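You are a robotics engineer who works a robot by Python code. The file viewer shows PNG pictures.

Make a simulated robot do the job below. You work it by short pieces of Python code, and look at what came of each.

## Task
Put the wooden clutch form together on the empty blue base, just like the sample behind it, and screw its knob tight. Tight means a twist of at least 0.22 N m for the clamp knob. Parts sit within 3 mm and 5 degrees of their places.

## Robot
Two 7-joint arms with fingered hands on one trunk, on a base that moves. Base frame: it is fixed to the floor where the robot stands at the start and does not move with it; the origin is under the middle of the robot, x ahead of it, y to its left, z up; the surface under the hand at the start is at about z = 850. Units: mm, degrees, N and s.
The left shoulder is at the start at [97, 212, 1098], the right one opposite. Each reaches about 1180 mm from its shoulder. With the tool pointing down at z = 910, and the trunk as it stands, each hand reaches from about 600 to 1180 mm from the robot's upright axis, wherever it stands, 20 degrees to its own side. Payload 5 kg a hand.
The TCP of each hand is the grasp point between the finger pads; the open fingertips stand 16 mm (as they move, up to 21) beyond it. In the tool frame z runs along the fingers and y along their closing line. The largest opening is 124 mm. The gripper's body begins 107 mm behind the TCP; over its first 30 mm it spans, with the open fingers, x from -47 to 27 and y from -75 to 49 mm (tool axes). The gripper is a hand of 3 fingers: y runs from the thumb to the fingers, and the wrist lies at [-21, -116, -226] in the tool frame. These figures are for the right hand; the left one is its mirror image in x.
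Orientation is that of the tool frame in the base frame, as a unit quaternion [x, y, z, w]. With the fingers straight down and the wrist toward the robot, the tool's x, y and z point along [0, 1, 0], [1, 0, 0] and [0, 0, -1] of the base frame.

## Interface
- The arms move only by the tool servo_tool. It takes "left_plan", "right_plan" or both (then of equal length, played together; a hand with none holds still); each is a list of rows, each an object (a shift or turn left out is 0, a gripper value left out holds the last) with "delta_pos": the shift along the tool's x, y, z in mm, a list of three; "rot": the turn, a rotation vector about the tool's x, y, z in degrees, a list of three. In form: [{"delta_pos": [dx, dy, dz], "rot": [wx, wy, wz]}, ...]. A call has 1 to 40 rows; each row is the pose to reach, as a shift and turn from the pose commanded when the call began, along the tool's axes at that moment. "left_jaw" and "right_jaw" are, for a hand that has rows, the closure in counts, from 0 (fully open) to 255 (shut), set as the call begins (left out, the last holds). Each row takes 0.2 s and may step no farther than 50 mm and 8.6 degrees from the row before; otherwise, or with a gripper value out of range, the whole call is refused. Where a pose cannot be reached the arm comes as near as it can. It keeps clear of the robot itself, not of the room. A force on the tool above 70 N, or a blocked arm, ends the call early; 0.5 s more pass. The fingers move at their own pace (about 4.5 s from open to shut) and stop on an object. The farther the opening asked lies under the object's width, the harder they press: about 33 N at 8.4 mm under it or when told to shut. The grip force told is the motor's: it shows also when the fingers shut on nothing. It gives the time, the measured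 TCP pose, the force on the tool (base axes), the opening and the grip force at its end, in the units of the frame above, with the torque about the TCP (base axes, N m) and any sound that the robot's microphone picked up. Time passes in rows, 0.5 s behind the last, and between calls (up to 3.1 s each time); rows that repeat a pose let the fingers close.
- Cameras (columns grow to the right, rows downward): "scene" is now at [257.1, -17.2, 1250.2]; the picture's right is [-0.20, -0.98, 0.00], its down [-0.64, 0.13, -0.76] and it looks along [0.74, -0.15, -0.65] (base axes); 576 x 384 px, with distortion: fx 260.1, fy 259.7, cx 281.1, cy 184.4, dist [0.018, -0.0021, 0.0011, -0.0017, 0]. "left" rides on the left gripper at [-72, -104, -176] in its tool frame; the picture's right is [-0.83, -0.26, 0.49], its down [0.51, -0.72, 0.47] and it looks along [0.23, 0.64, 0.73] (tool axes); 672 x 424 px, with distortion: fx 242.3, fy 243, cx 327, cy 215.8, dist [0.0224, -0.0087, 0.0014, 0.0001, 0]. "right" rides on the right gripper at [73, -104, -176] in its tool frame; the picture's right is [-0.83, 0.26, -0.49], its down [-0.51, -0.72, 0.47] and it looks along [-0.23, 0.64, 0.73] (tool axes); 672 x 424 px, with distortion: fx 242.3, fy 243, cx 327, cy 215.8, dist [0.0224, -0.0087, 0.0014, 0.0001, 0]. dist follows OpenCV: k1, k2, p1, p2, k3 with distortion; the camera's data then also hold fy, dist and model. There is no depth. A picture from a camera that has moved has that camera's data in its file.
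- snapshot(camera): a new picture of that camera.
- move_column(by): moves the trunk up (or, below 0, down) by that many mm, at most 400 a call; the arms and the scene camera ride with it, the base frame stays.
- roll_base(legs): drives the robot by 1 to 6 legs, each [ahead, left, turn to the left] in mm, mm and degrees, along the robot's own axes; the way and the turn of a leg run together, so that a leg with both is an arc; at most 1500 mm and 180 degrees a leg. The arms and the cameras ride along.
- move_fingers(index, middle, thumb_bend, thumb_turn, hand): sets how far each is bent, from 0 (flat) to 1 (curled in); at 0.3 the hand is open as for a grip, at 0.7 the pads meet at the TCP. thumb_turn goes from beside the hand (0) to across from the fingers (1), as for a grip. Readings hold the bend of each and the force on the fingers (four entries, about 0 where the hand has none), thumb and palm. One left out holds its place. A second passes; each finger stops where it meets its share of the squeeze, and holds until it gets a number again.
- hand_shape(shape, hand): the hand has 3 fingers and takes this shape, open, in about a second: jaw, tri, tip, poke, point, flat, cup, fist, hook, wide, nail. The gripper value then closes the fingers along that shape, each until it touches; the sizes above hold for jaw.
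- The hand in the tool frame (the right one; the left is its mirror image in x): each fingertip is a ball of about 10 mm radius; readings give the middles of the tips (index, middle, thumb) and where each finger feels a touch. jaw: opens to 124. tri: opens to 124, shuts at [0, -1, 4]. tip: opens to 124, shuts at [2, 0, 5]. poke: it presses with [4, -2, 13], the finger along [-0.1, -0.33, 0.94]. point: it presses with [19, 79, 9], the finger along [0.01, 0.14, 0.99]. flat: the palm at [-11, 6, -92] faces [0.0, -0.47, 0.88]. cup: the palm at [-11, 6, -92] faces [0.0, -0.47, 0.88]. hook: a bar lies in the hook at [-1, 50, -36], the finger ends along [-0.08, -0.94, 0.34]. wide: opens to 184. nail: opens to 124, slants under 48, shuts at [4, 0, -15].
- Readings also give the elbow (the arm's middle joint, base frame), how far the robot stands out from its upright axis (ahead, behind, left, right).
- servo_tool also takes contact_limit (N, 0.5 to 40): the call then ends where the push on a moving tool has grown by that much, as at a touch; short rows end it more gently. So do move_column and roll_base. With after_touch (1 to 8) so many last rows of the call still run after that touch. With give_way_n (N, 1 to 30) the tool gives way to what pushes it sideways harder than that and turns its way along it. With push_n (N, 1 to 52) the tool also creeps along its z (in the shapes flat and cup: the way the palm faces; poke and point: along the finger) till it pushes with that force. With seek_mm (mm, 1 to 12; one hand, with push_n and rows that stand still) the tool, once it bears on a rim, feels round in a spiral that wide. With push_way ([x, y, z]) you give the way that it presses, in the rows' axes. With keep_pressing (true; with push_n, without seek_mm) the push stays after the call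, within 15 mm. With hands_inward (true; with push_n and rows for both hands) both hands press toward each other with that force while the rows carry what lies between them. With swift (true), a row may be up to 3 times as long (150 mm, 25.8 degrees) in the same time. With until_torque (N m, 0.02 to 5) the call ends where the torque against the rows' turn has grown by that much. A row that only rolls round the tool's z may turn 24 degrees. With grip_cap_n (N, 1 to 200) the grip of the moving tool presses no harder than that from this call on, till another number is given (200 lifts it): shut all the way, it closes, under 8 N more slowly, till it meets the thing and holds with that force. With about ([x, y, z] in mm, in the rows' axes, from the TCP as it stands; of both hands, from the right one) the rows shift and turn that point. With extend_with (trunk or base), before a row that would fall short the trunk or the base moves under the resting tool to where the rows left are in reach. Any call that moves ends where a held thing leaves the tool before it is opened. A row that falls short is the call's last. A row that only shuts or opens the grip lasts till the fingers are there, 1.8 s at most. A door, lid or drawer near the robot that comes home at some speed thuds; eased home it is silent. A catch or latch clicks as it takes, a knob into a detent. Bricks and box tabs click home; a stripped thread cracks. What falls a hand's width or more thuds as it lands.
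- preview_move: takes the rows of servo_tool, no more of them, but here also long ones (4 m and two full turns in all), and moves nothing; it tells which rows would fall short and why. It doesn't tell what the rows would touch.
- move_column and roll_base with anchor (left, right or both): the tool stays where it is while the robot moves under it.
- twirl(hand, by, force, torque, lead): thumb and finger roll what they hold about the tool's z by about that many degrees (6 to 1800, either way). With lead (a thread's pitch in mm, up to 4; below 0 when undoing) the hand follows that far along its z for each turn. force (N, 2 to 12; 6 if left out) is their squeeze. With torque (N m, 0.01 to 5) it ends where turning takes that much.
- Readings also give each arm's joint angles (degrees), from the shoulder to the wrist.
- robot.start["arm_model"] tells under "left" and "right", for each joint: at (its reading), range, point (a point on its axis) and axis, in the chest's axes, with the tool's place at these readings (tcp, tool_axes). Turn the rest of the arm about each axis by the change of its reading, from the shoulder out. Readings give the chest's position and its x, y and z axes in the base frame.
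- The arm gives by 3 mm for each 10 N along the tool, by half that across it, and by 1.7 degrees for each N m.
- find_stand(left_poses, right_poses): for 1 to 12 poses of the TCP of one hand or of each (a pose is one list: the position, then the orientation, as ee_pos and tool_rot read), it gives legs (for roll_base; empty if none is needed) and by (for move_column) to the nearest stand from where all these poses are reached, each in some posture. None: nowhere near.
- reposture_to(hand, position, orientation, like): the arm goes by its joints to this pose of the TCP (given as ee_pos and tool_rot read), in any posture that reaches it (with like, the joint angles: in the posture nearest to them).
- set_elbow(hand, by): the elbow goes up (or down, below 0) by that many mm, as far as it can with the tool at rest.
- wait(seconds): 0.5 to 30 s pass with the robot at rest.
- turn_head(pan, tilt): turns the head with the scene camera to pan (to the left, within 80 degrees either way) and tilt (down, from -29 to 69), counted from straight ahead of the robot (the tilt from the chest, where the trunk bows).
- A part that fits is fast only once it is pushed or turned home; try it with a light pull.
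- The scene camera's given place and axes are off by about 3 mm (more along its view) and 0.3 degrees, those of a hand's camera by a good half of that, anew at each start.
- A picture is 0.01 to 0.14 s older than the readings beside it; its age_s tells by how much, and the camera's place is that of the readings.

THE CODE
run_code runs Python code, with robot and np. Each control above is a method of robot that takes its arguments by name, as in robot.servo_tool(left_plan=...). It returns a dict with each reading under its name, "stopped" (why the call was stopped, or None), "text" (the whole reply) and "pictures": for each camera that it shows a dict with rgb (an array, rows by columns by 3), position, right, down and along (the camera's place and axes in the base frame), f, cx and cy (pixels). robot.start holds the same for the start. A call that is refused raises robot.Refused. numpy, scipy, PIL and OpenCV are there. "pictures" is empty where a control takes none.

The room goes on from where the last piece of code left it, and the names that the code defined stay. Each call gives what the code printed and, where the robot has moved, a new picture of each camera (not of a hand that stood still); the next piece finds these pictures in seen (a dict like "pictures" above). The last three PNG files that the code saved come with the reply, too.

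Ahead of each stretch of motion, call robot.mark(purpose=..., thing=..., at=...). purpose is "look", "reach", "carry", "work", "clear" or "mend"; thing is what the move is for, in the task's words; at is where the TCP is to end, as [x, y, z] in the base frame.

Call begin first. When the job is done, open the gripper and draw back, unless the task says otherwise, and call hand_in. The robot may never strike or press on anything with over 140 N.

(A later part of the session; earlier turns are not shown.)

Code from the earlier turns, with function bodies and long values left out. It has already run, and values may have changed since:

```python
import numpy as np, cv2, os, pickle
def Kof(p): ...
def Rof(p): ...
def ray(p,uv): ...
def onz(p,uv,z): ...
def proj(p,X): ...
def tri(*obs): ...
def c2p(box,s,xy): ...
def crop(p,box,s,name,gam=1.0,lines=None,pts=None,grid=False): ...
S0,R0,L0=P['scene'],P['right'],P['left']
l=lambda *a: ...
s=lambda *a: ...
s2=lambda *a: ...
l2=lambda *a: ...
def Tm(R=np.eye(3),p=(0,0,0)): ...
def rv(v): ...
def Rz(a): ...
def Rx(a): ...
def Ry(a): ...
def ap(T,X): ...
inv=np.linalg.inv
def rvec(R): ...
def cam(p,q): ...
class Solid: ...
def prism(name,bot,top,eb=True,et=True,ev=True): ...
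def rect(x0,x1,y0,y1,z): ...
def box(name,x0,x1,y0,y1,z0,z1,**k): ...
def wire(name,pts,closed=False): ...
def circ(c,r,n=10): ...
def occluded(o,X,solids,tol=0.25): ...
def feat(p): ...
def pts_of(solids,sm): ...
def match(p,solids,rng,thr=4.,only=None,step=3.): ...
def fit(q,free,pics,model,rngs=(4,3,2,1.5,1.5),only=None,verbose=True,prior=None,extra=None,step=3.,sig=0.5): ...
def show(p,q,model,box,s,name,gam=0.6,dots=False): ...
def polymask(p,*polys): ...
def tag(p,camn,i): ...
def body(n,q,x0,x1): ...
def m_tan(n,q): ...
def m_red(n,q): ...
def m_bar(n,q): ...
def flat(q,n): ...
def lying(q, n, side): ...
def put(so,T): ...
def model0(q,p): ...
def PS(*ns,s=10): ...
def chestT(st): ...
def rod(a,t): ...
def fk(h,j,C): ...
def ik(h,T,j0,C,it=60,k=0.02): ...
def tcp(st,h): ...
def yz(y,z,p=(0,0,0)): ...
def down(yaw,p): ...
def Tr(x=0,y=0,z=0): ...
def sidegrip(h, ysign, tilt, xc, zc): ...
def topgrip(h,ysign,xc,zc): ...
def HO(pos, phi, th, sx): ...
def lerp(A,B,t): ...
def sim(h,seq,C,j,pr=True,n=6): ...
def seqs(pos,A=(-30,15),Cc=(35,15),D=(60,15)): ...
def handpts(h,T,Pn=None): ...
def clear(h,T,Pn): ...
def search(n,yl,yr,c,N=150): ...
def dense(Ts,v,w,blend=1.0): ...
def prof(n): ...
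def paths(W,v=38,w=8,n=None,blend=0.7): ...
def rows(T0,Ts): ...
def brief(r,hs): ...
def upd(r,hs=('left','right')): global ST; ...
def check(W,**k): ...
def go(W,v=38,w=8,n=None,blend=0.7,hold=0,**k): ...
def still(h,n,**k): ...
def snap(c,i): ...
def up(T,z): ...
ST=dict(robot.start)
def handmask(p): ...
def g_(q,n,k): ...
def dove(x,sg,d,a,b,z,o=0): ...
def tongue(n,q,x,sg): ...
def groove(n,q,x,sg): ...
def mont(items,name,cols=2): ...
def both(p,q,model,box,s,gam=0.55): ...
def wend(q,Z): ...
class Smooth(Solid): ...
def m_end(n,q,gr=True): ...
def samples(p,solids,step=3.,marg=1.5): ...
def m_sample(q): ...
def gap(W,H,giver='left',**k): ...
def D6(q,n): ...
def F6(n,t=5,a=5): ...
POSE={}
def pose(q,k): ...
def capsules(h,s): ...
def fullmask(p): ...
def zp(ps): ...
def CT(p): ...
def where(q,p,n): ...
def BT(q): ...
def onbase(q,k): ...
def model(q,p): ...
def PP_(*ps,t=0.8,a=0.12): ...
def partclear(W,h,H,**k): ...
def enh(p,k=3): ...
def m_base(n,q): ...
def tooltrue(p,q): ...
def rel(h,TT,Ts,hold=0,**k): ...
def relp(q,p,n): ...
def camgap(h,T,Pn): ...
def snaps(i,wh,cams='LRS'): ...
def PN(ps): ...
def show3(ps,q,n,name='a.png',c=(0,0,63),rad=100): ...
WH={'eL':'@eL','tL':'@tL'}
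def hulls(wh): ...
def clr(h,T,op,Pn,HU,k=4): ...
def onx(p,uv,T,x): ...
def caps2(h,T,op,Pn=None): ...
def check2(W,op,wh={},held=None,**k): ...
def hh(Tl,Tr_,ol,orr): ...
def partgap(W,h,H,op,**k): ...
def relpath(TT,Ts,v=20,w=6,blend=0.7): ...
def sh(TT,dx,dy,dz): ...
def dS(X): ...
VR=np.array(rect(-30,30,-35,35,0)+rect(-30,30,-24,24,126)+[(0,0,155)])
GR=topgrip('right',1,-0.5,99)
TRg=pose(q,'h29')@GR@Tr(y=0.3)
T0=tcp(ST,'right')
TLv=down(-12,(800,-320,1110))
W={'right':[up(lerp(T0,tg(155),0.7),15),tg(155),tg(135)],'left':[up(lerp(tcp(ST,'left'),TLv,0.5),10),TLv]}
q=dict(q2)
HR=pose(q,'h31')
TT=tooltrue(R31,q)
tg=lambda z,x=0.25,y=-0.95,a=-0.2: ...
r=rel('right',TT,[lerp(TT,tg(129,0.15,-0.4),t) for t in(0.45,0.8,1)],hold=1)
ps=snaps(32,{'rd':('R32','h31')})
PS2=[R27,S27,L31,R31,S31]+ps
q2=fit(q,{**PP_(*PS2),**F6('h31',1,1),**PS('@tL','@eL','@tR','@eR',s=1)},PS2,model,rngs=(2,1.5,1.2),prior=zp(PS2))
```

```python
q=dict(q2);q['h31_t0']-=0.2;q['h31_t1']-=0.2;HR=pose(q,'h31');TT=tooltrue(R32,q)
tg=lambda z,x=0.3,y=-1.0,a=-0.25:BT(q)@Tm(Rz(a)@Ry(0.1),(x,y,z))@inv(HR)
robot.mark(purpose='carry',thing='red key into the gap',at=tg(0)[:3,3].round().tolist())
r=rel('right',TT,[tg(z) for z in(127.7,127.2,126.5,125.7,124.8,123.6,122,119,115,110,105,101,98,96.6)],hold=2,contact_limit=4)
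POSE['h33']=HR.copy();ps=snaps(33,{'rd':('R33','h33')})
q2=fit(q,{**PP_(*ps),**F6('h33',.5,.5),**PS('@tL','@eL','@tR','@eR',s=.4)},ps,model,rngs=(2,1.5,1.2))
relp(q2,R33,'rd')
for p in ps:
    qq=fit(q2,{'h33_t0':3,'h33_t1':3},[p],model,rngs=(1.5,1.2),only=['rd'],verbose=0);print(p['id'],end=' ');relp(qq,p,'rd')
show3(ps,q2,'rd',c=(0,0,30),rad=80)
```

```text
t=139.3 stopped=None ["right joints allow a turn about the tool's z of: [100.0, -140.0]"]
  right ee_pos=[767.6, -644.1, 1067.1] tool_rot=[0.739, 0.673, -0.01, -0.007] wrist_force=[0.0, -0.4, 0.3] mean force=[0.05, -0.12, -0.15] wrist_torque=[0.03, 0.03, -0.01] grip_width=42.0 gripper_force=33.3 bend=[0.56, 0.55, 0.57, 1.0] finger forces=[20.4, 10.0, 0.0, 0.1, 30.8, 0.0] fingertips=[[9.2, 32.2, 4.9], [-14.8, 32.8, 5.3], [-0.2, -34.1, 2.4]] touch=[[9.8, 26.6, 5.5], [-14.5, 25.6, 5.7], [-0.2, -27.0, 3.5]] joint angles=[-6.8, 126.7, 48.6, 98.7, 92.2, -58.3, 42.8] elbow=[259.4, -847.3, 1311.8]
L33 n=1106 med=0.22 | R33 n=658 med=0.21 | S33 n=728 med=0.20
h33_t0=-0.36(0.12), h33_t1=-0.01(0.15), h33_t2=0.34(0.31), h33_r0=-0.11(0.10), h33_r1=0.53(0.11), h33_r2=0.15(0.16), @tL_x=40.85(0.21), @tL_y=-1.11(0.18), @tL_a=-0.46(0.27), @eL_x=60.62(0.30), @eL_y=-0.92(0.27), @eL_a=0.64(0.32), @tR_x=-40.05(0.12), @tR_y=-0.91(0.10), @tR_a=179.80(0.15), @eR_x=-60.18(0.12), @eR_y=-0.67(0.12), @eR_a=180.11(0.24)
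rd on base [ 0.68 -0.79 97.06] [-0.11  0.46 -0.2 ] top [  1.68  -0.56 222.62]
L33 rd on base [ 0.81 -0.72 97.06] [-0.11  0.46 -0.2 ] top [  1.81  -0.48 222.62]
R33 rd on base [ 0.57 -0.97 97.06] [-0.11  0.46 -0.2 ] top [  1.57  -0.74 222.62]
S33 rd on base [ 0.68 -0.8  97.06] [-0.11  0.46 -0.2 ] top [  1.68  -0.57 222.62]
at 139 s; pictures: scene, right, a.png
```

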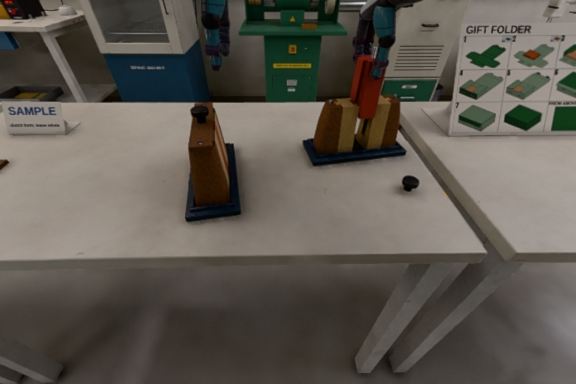

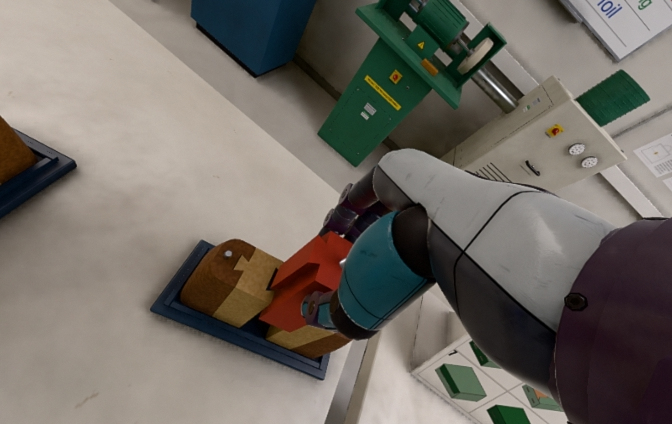

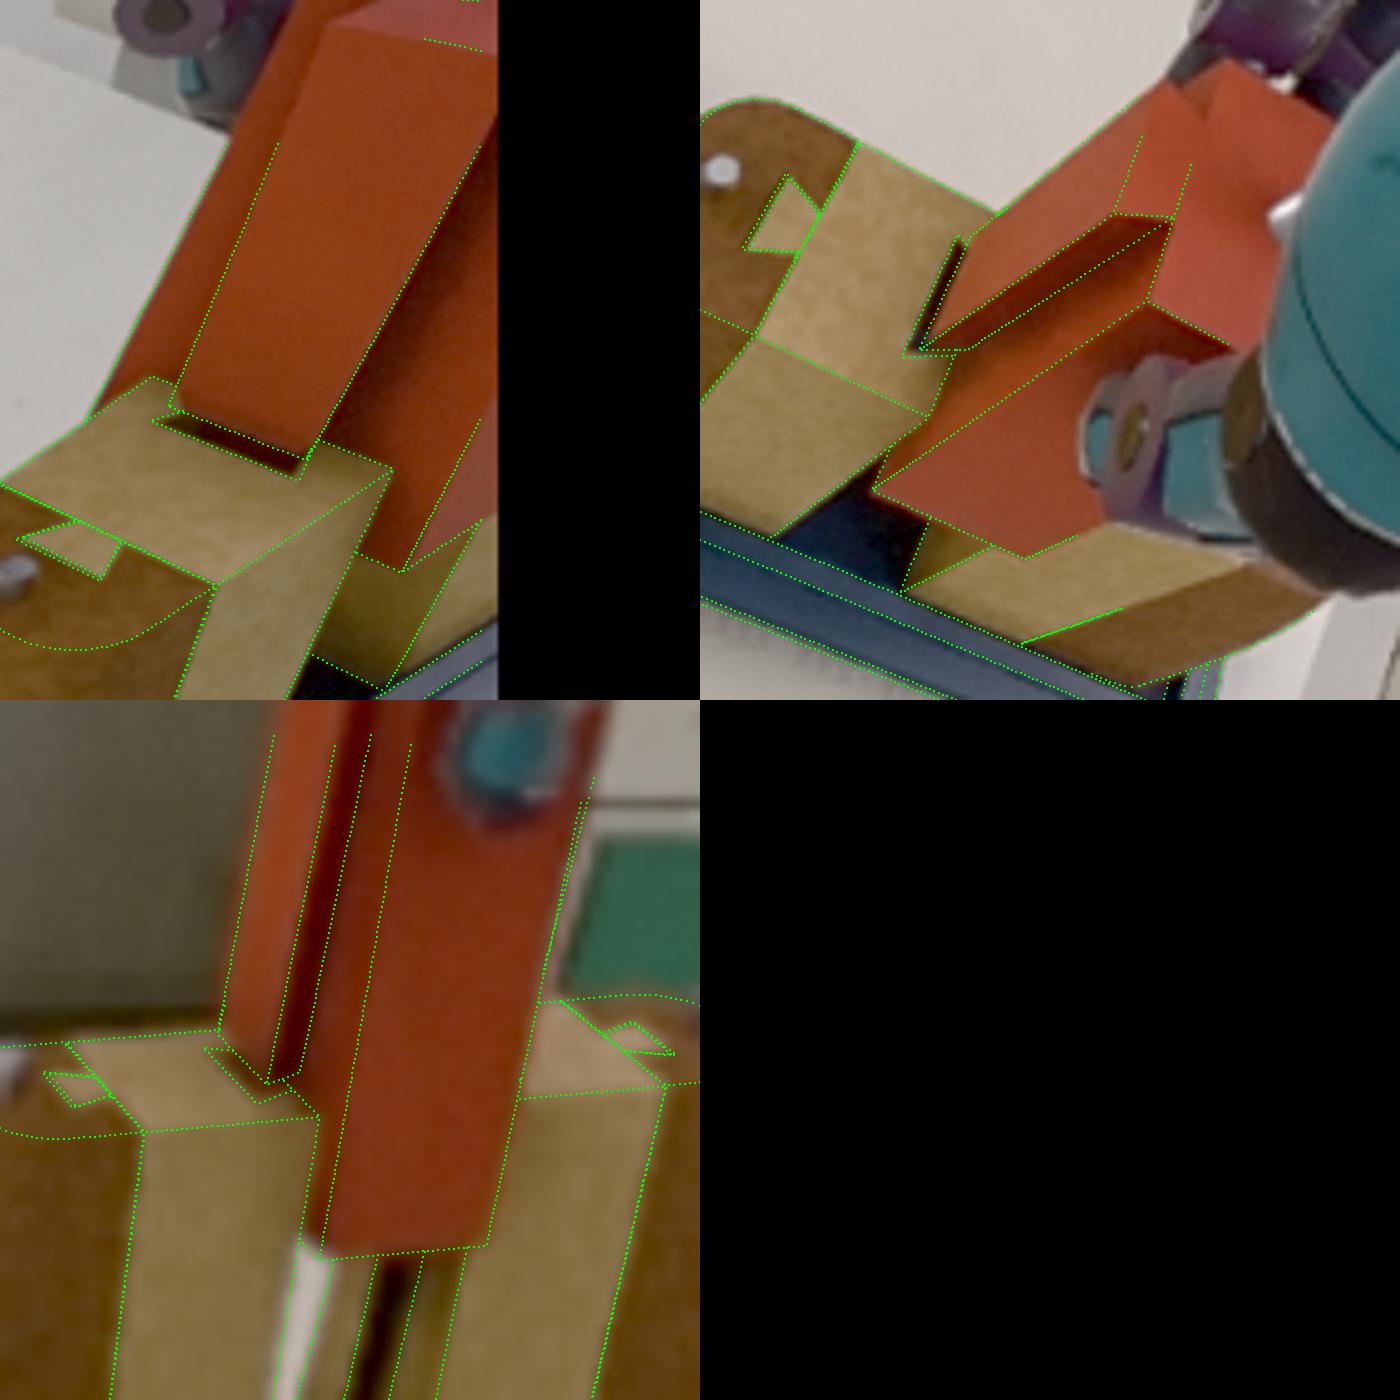

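```python
q=dict(q2);HR=pose(q,'h33');TT=tooltrue(R33,q)
tg=lambda z,x=0.35,y=-0.92,a=-0.2:BT(q)@Tm(Rz(a)@Ry(0.15)@Rx(-0.05),(x,y,z))@inv(HR)
Tk=[tg(z) for z in[96.4,95.7,95,94.2,93.3,92.3,91,89,86]]+[tg(z,np.interp(z,[10,80],[0.1,0.35]),np.interp(z,[12,60],[-0.5,-0.92])) for z in list(np.linspace(81,11,15))+[7,4,2,0.5,-0.7,-1.6]]
r=rel('right',TT,Tk,hold=2,contact_limit=5)
POSE['h34']=HR.copy();ps=snaps(34,{'rd':('R34','h34')})
q2=fit(q,{**PP_(*ps),**F6('h34',.5,.5),**PS('@tL','@eL','@tR','@eR',s=.4)},ps,model,rngs=(2,1.5,1.2))
relp(q2,R34,'rd');show3(ps,q2,'rd',c=(0,0,70),rad=120)
```

```text
t=145.9 stopped=None ["right joints allow a turn about the tool's z of: [120.0, -150.0]"]
  right ee_pos=[767.3, -640.6, 972.1] tool_rot=[0.739, 0.674, -0.013, -0.004] wrist_force=[-0.6, 0.2, 1.8] mean force=[-0.77, 0.06, 2.22] wrist_torque=[-0.02, -0.07, 0.03] grip_width=42.0 gripper_force=32.6 bend=[0.56, 0.55, 0.57, 1.0] finger forces=[21.0, 10.3, 0.1, 0.0, 31.9, 0.0] fingertips=[[8.0, 32.1, 4.7], [-15.3, 32.2, 4.4], [-0.2, -34.1, 2.4]] touch=[[8.5, 25.5, 6.0], [-14.8, 26.3, 6.5], [-0.7, -26.7, 3.9]] joint angles=[-12.2, 125.8, 45.3, 102.7, 83.6, -51.7, 49.8] elbow=[272.1, -855.3, 1281.6]
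L34 n=1081 med=0.23 | R34 n=690 med=0.16 | S34 n=655 med=0.20
h34_t0=0.42(0.20), h34_t1=-0.42(0.14), h34_t2=0.14(0.34), h34_r0=0.08(0.13), h34_r1=-0.14(0.17), h34_r2=-0.28(0.20), @tL_x=40.61(0.27), @tL_y=-0.85(0.19), @tL_a=-0.51(0.32), @eL_x=60.29(0.22), @eL_y=-0.76(0.18), @eL_a=0.65(0.32), @tR_x=-40.05(0.11), @tR_y=-0.77(0.09), @tR_a=179.47(0.13), @eR_x=-60.24(0.12), @eR_y=-0.45(0.11), @eR_a=180.09(0.23)
rd on base [-0.18 -1.04  0.42] [ 0.03 -0.18 -0.46] top [ -0.59  -1.09 125.99]
at 146 s; pictures: scene, right, a.png
```

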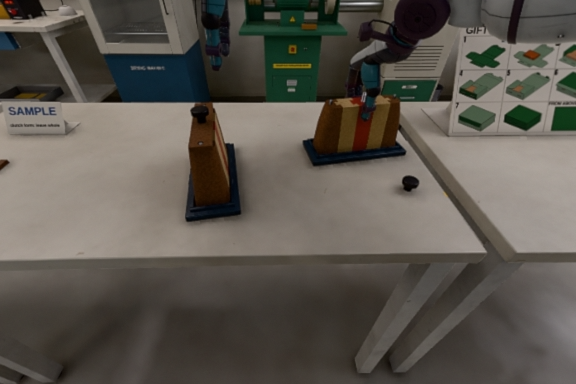

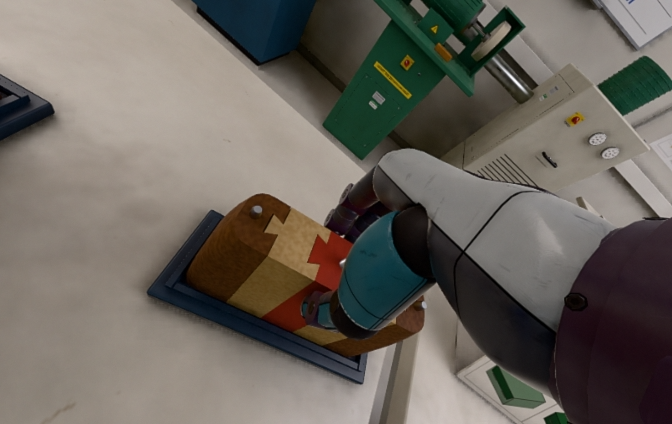

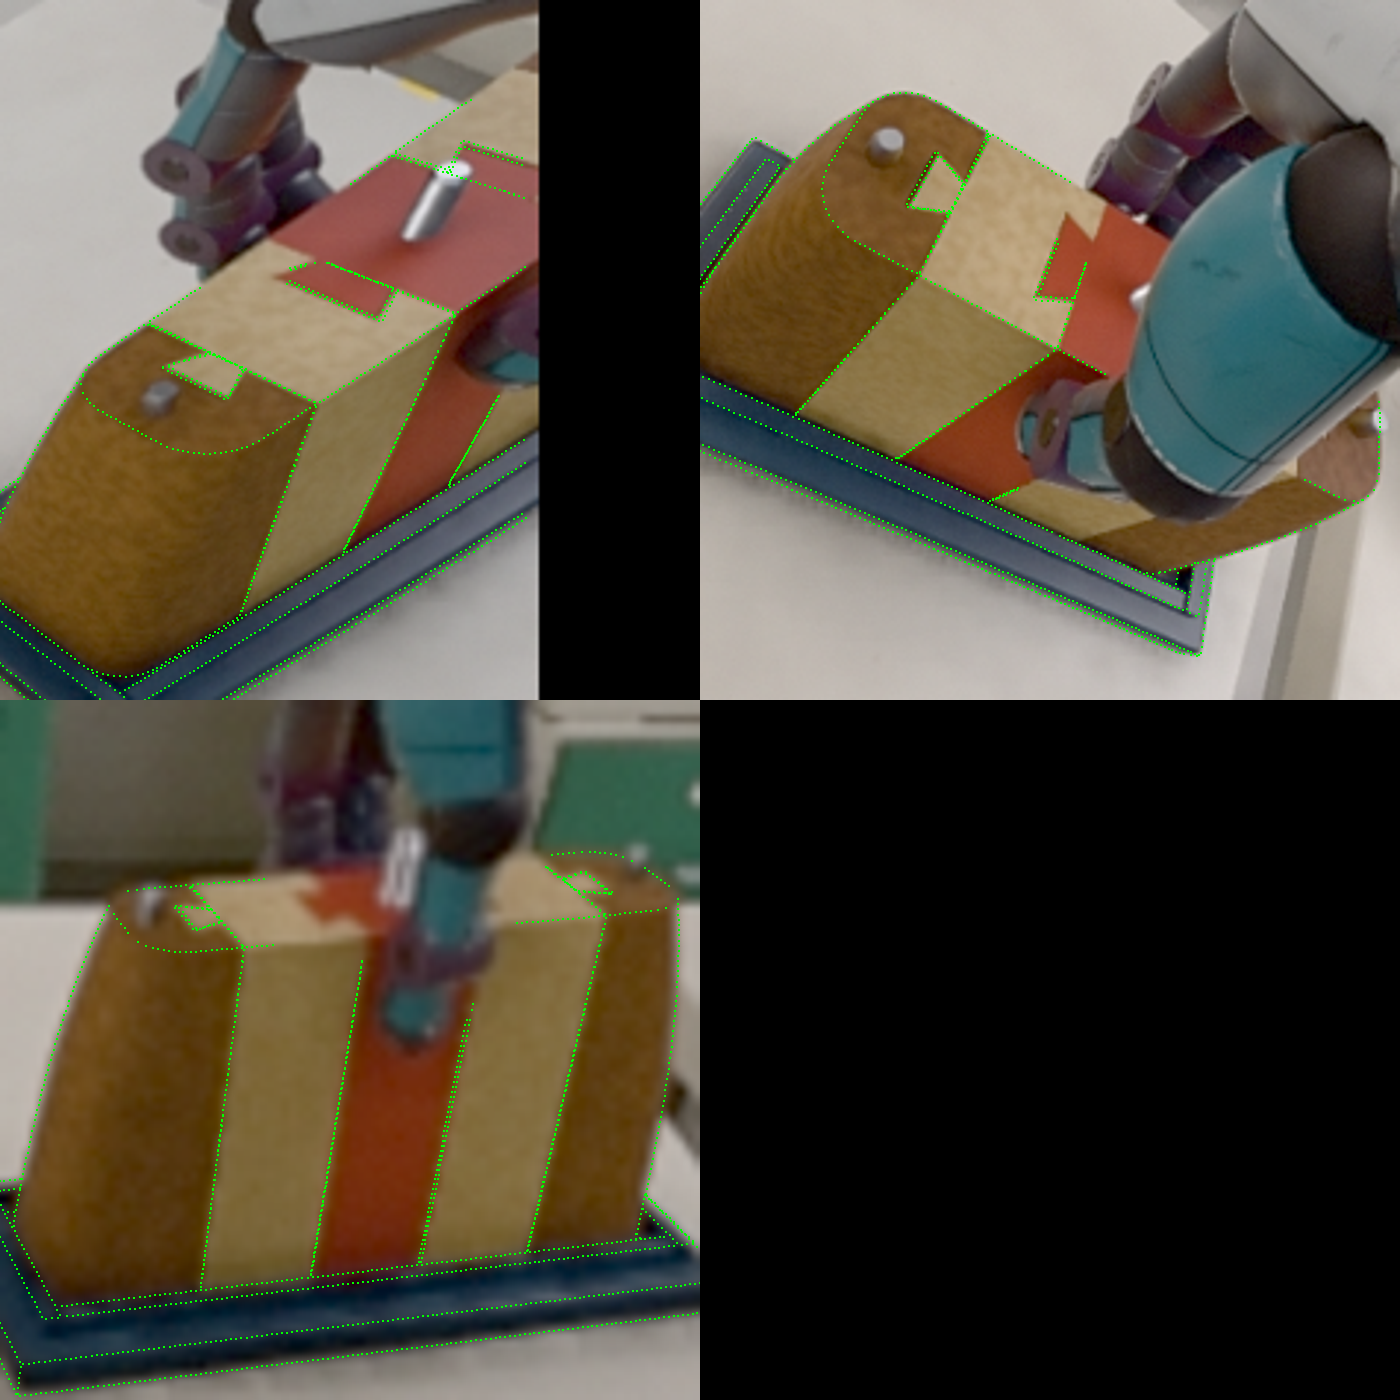

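```python
q=dict(q2);q.update({'@rd_x':0.1,'@rd_y':-0.9,'@rd_a':-0.4});WH['rd']='@rd'
mont([lambda f:crop(R19,(405,8,470,73),11,f,0.5,grid=True),lambda f:crop(R23,(186,230,236,280),14,f,0.5,grid=True),lambda f:crop(R21,(415,85,460,130),15,f,0.5,grid=True),lambda f:crop(L28,(370,100,445,175),9,f,0.5,grid=True)],'a.png')
class Lathe(Solid):
    def tf(s,T): o=Lathe(s.name,ap(T,s.V),s.E);o.n=s.n;o.rings=s.rings;return o
    def sil(s,o):
        m=s.n;V=s.V.reshape(-1,m,3);Vn=np.roll(V,-1,1);N=np.cross(Vn[1:]-V[:-1],V[1:]-Vn[:-1]);F=((o-V[:-1])*N).sum(2)>0
        ax=V[-1].mean(0)-V[0].mean(0);F=np.vstack([np.full(m,(o-V[0,0])@ax<0),F,np.full(m,(o-V[-1,0])@ax>0)]);E=[]
        for i in range(len(V)):
            for j in range(m):
                if F[i,j]!=F[i+1,j] or i in s.rings: E.append((i*m+j,i*m+(j+1)%m))
                if i<len(V)-1 and F[i+1,j]!=F[i+1,j-1]: E.append((i*m+j,(i+1)*m+j))
        s.E=E
def lathe(name,pr,n=20,c=(0,0),rings=()):
    o=Lathe(name,[v for r_,z in pr for v in circ((c[0],c[1],z),r_,n)],[]);o.n=n;o.rings=rings;return o
def m_knob(n,q): return [lathe(n+'_stem',[(q['ks'],0),(q['ks'],q['kz'])]),lathe(n+'_head',[(q['kr']-2,q['kz']),(q['kr'],q['kz']+2),(q['kr'],q['kh']-2),(q['kr']-2,q['kh'])])]
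q.update(ks=8,kz=14,kr=18,kh=26)
X,_=tri((cam(R23,q),(211.5,254.5)),(cam(S27,q),(411,181)),(cam(L29,q),(347,371.5)));print(X,_)
q.update(kn_x=X[0],kn_y=X[1],kn_a=0)
def mk(q,p): return put(m_knob('kn',q),flat(q,'kn'))+put(m_knob('Skn',q),flat(q,'S')@Tr(q.get('skx',0),q.get('sky',0),q['bh']+q['H']+q['ah']))
q2=fit(q,{k:4 for k in 'ks kz kr kh kn_x kn_y skx sky'.split()},[R0,L0,R18,R19,R22,R23,R27,S27,L29,L30,S0,L10,R21],mk,rngs=(4,3,2,1.5),step=2)
mont([lambda f:show(R19,q2,mk,(405,8,470,73),11,f),lambda f:show(R23,q2,mk,(186,230,236,280),14,f),lambda f:show(L29,q2,mk,(325,350,370,395),15,f),lambda f:show(S27,q2,mk,(395,168,425,198),22,f)],'b.png')
```

```text
[ 583.41 -690.62  872.74] [[-0.2, -0.0], [-0.6, 0.7], [0.7, -0.8]]
R0 n=36 med=0.15 | L0 n=40 med=0.20 | R18 n=41 med=0.18 | R19 n=57 med=0.27 | R22 n=42 med=0.19 | R23 n=22 med=0.13 | R27 n=22 med=0.25 | S27 n=58 med=0.30 | L29 n=29 med=0.24 | L30 n=53 med=0.28 | S0 n=66 med=0.38 | L10 n=34 med=0.19 | R21 n=31 med=0.50
ks=8.57(0.07), kz=15.73(0.14), kr=17.38(0.06), kh=28.31(0.09), kn_x=584.06(0.13), kn_y=-690.15(0.14), skx=-0.04(0.06), sky=-0.17(0.07)
at 146 s; pictures: a.png, b.png
```

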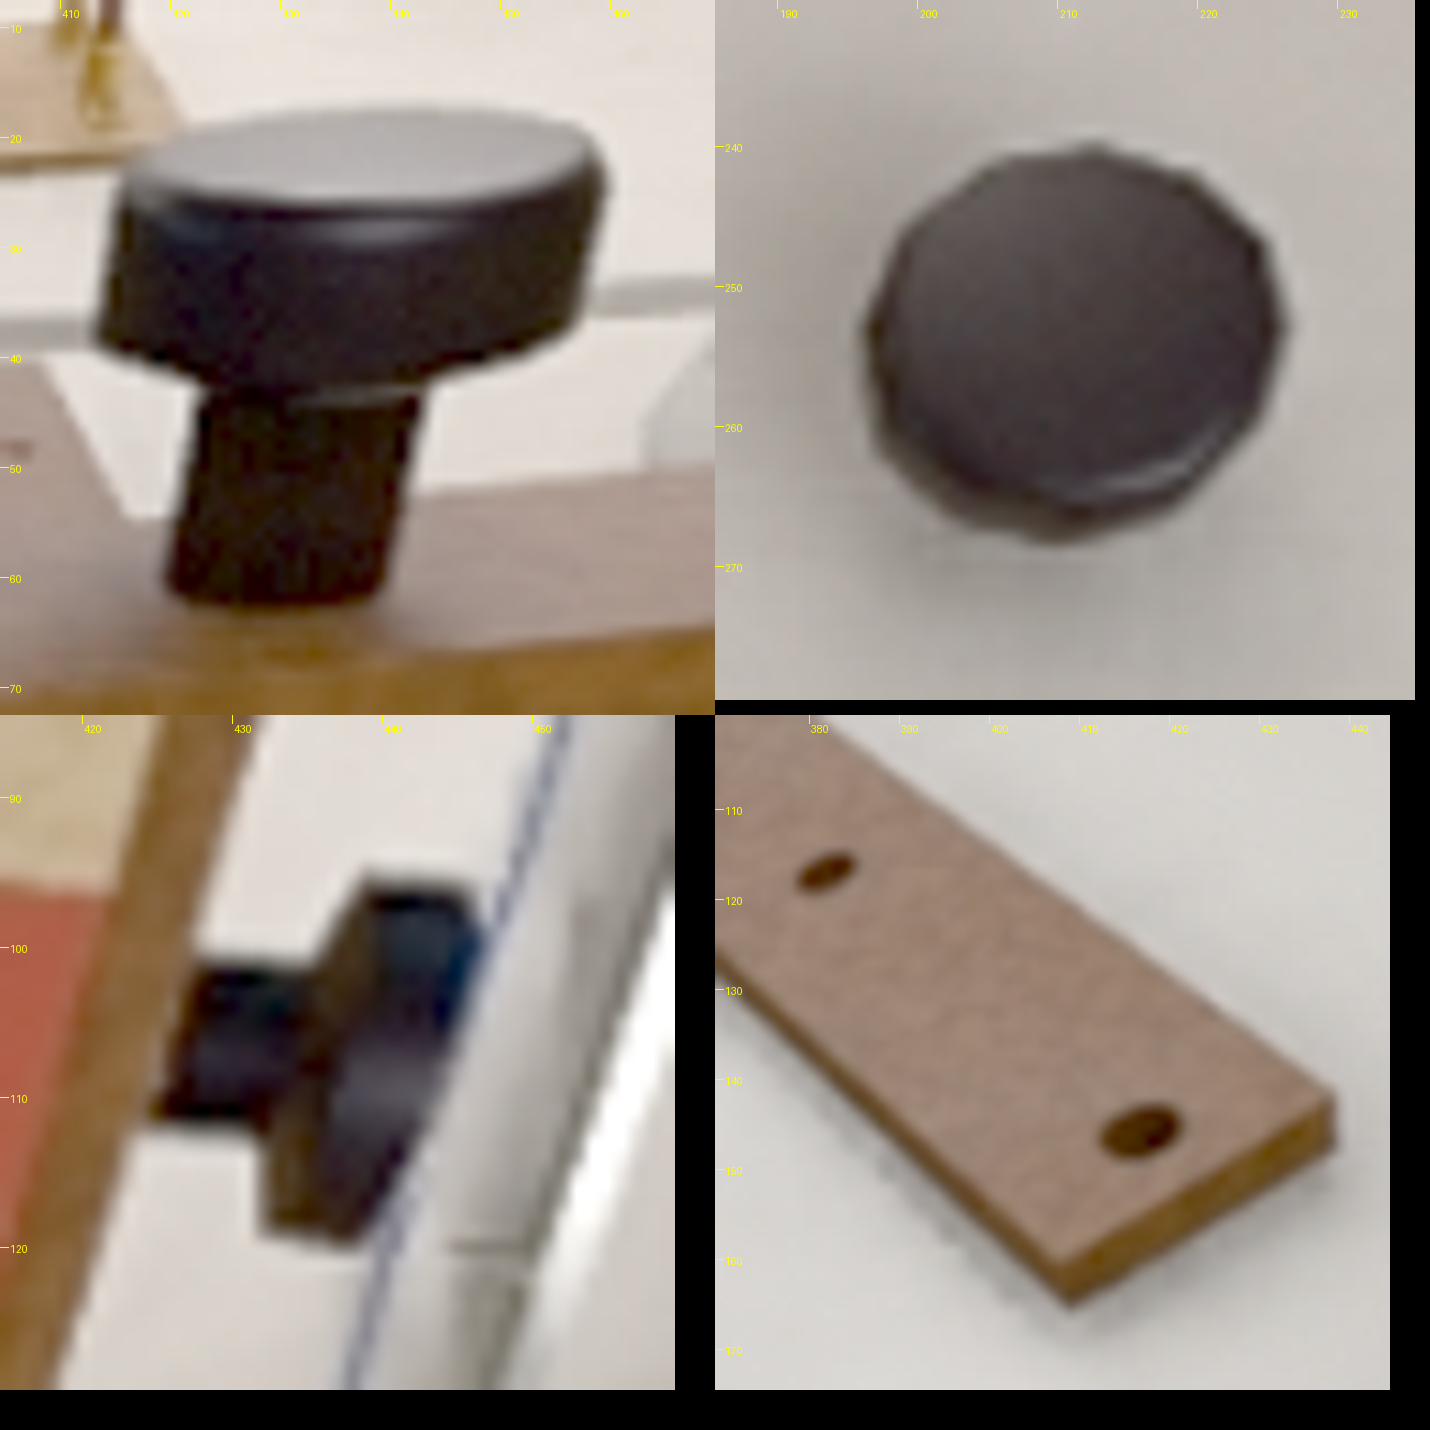

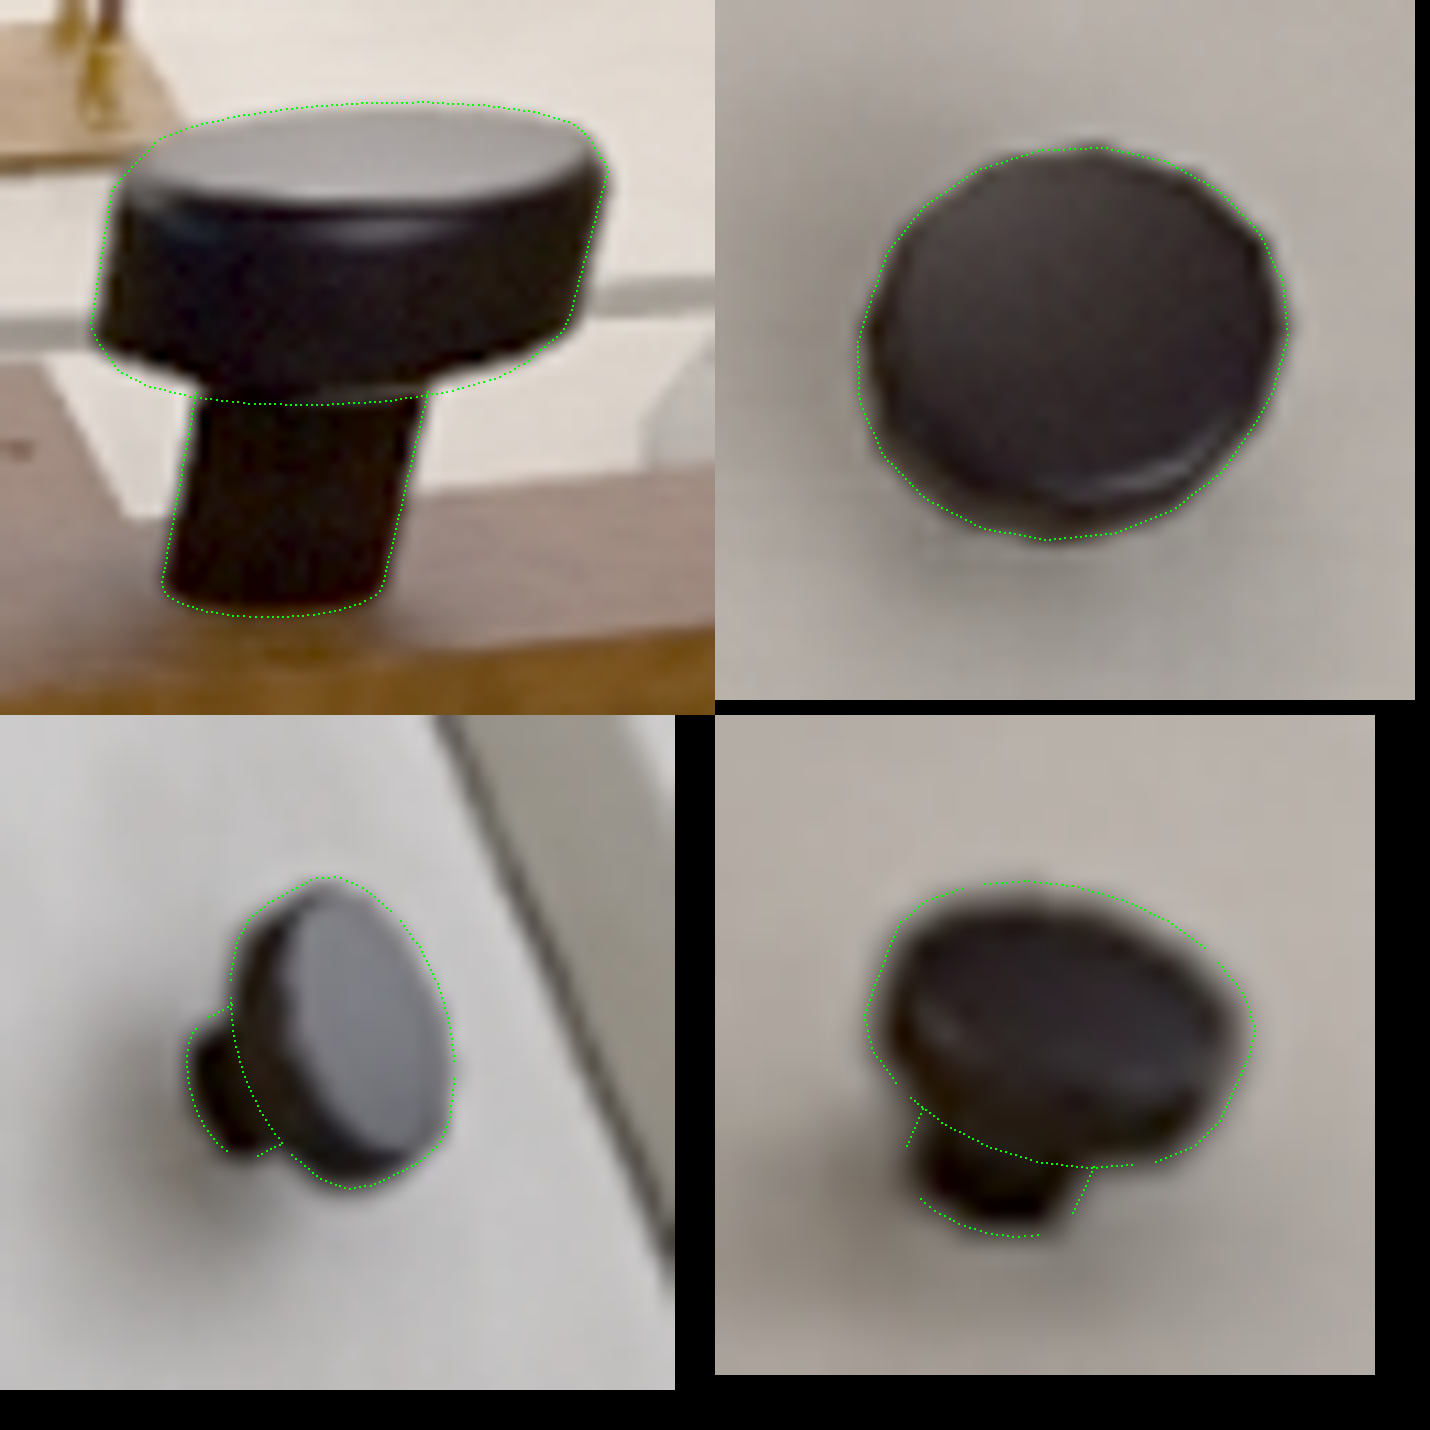

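```python
q=dict(q2)
def bargrip(xc=0,z=10): return yz([0,-1,0],[0,0,-1],(xc,0,z))@Tr(-2,0.3,-5)
Lp=flat(q,'br');GB=bargrip(0,11);G=Lp@GB;hov=up(G,50);print(G)
TL0=tcp(ST,'left');T0=tcp(ST,'right')
Kh=down(-18,(q['kn_x'],q['kn_y'],945))
W={'left':[Tm(TL0[:3,:3],(850,-120,1090)),up(hov,30),hov],'right':[up(T0,95),up(lerp(T0,Kh,0.7),70),Kh]}
if check2(W,dict(left=64,right=70)):
    robot.mark(purpose='clear',thing='red key block',at=up(T0,95)[:3,3].round().tolist())
    r=still('right',1,right_jaw=112)
    robot.mark(purpose='reach',thing='top bar',at=G[:3,3].round().tolist())
    if r['right_grip_width']>62: r=go(W)
    ps=snaps(35,{})
    q2=fit(q,{**PP_(*ps),**PS('@tL','@eL','@tR','@eR','@rd',s=.4),**PS('br',s=1)},ps,model,rngs=(3,2,1.5,1.2))
    print(inv(tooltrue(L35,q2))@flat(q2,'br')@GB)
    show3(ps[:1],q2,'br',c=(0,0,0),rad=120);show3(ps[1:],q2,'rd','b.png',c=(0,0,70),rad=150)
```

```text
[[  0.21   0.98   0.   953.69]
 [  0.98  -0.21   0.   320.25]
 [  0.     0.    -1.   866.72]
 [  0.     0.     0.     1.  ]]
rows 21 ['every row is in reach']
  left margin 25 camgap 63 [118.  57. -67.  53.  86. -64. -15.] [(('br', 'fing'), 42), (('Sk', 'thumb'), 48), (('ta', 'fing'), 52), (('Sk', 'fing'), 55), (('Sb', 'fing'), 80), (('St', 'fing'), 90)]
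  right margin 15 camgap 57 [  2. 100.  40. 129.  67. -71.  65.] [(('tR', 'thumb'), 9), (('tL', 'fing'), 10), (('rd', 'thumb'), 10), (('rd', 'fing'), 16), (('tR', 'fing'), 16), (('eL', 'fing'), 28)]
t=148.1 stopped=None ["right joints allow a turn about the tool's z of: [120.0, -150.0]"]
  right ee_pos=[768.1, -640.9, 969.7] tool_rot=[0.739, 0.674, -0.014, -0.005] wrist_force=[0.2, 0.6, 0.4] mean force=[0.25, 0.04, 0.79] wrist_torque=[0.03, 0.01, -0.01] grip_width=69.5 gripper_force=0.0 bend=[0.47, 0.47, 0.48, 1.0] finger forces=[0.1, 0.1, 0.1, 0.1, 0.1, 0.0] fingertips=[[8.1, 45.1, 4.8], [-15.6, 44.8, 5.0], [0.1, -46.7, 2.8]] joint angles=[-12.3, 125.8, 45.2, 102.7, 83.5, -51.6, 49.9] elbow=[271.9, -851.1, 1280.0]
t=152.7 stopped=None ["left joints allow a turn about the tool's z of: [30.0, -120.0]", "right joints allow a turn about the tool's z of: [130.0, -220.0]"]
  left ee_pos=[953.2, 320.4, 914.7] tool_rot=[0.777, 0.63, -0.002, 0.0] wrist_force=[-0.2, 0.8, -0.5] wrist_torque=[0.03, 0.0, 0.0] grip_width=63.9 gripper_force=0.0 bend=[0.5, 0.49, 0.49, 1.0] finger forces=[0.1, 0.0, 0.0, 0.0, 0.0, 0.0] fingertips=[[-7.9, 41.9, 4.6], [14.7, 42.0, 5.1], [0.0, -42.9, 4.0]] joint angles=[127.4, 58.0, -87.3, 52.9, 97.1, -58.3, -14.8] elbow=[406.2, 322.9, 1110.7]
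  right ee_pos=[582.9, -689.7, 945.1] tool_rot=[0.81, 0.587, 0.002, 0.0] wrist_force=[-0.3, 0.0, -0.7] wrist_torque=[0.02, 0.0, -0.01] grip_width=69.5 gripper_force=0.0 bend=[0.47, 0.47, 0.48, 1.0] finger forces=[0.0, 0.0, 0.1, 0.0, 0.1, 0.1] fingertips=[[8.1, 45.1, 4.8], [-15.6, 44.8, 5.0], [0.1, -46.7, 2.8]] joint angles=[3.7, 100.5, 37.3, 129.0, 66.9, -70.0, 65.1] elbow=[109.4, -934.8, 1176.9]
L35 n=110 med=0.07 | R35 n=731 med=0.16 | S35 n=698 med=0.18
@tL_x=40.05(0.19), @tL_y=-0.72(0.23), @tL_a=-0.53(0.27), @eL_x=59.76(0.21), @eL_y=-0.57(0.25), @eL_a=0.23(0.28), @tR_x=-40.04(0.18), @tR_y=-0.64(0.21), @tR_a=179.43(0.30), @eR_x=-60.58(0.14), @eR_y=-0.41(0.22), @eR_a=180.46(0.25), @rd_x=0.26(0.19), @rd_y=-0.68(0.22), @rd_a=-0.41(0.29), br_x=953.41(0.65), br_y=321.96(0.60), br_a=77.84(0.16)
[[ 1.   -0.01  0.   -1.34]
 [ 0.01  1.    0.    1.39]
 [-0.   -0.    1.   47.71]
 [ 0.    0.    0.    1.  ]]
at 153 s; pictures: scene, right, left, a.png, b.png
```

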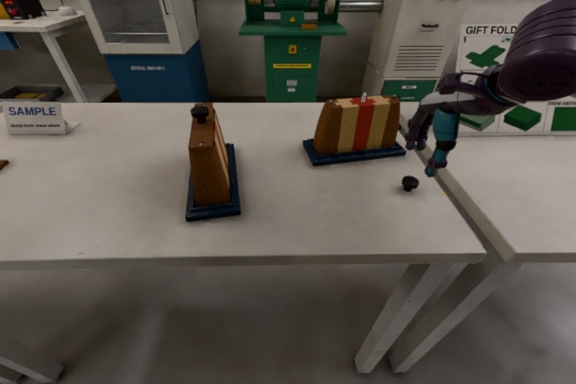

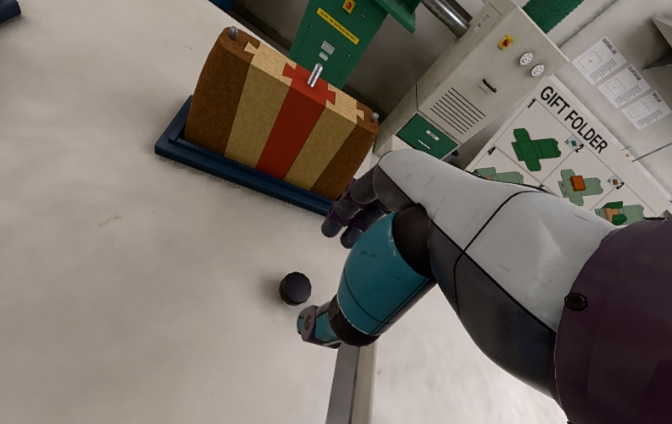

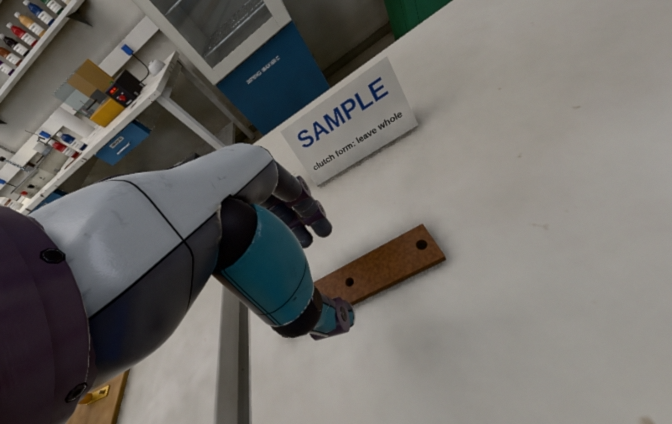

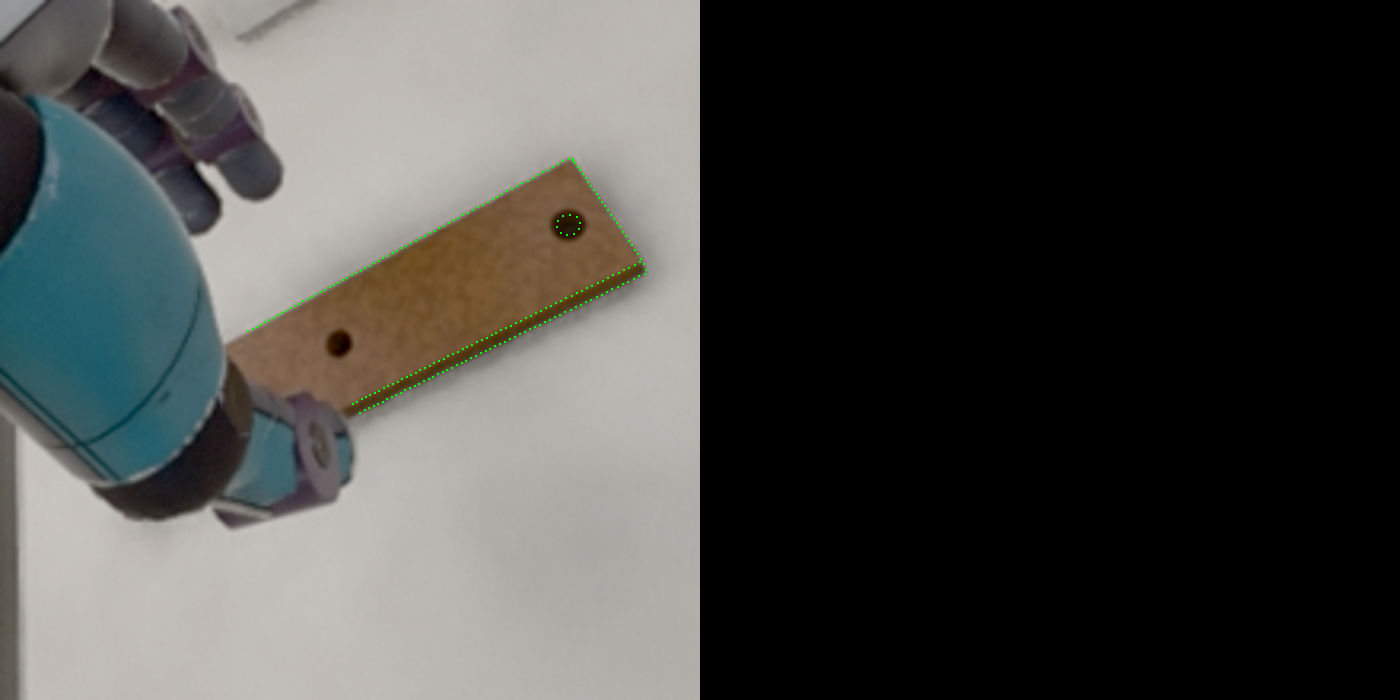

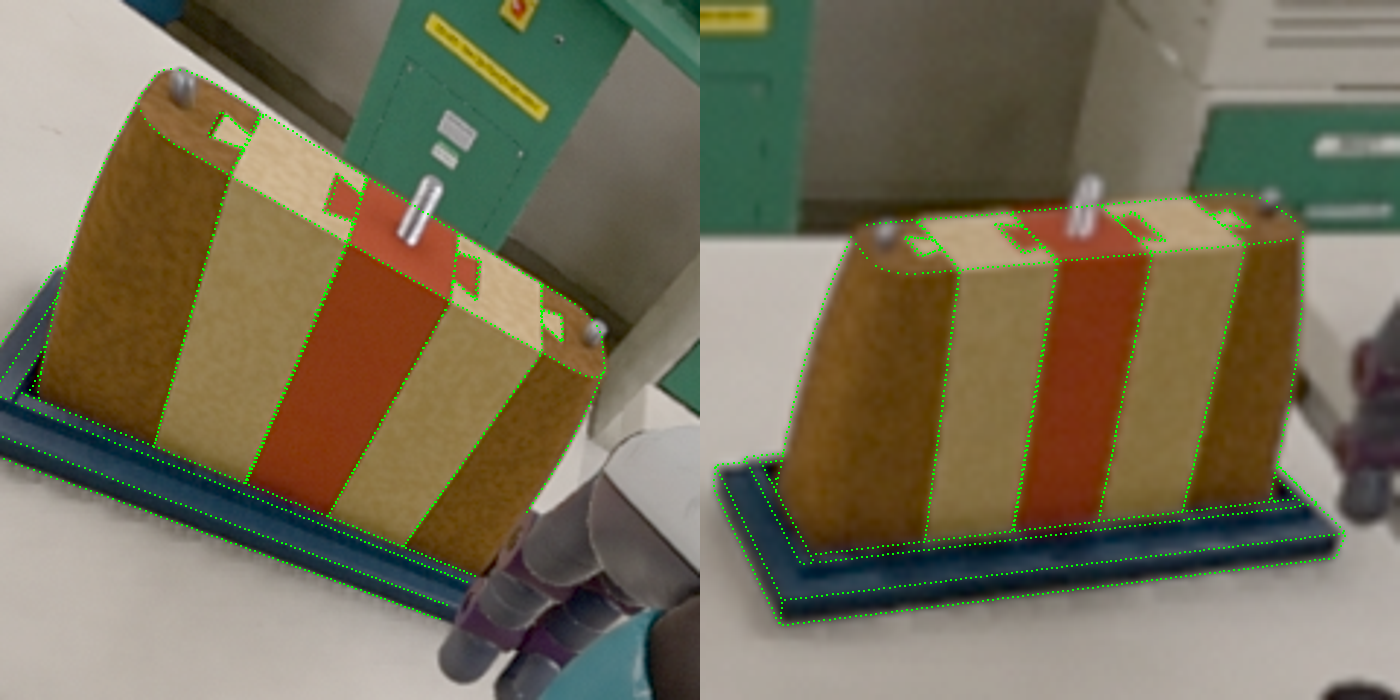

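```python
q=dict(q2);TT=tooltrue(L35,q);Lp=flat(q,'br');G=Lp@GB
robot.mark(purpose='reach',thing='top bar',at=G[:3,3].round().tolist())
Tk=[lerp(TT,up(G,38),0.5)]+[up(G,z) for z in(38,33,28,23,18,13,9,6,4,2.6,1.5,0.5,-0.5,-1.5,-2.5)]
r=rel('left',TT,Tk,hold=1,left_jaw=146,contact_limit=2.5)
ps=snaps(36,{},'L');q2=fit(q,{**PP_(*ps)},ps,model,rngs=(3,2,1.5,1.2))
print(ap(inv(Lp)@tooltrue(L36,q2),ST['left_fingertips']))
show3(ps,q2,'br',c=(0,0,0),rad=80)
```

```text
t=155.4 stopped=stopped in row 11 (left hand): the force on the tool changed by as much as was asked; the commanded pose now lies on the row's line, as far along as the tool got ["left joints allow a turn about the tool's z of: [30.0, -120.0]", "stopped in row 11 (left hand): the force on the tool changed by as much as was asked; the commanded pose now lies on the row's line, as far along as the tool got"]
  left ee_pos=[955.6, 318.5, 876.3] tool_rot=[0.779, 0.627, 0.0, 0.002] wrist_force=[0.4, 1.3, 1.7] wrist_torque=[0.0, 0.09, -0.01] grip_width=52.0 gripper_force=0.1 bend=[0.53, 0.53, 0.55, 1.0] finger forces=[0.0, 0.1, 0.0, 0.0, 2.1, 0.0] fingertips=[[-7.9, 35.3, 5.4], [14.5, 36.0, 5.0], [0.2, -37.0, 4.1]] touch=[None, None, [-5.2, -43.2, 16.5]] joint angles=[123.6, 58.2, -86.0, 53.5, 97.3, -55.2, -15.7] elbow=[403.4, 326.1, 1094.4]
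L36 n=4 med=0.82

[[ -9.91 -37.33  21.19]
 [ 12.48 -38.11  21.59]
 [ -1.53  34.95  22.09]]
at 155 s; pictures: scene, left, a.png
```

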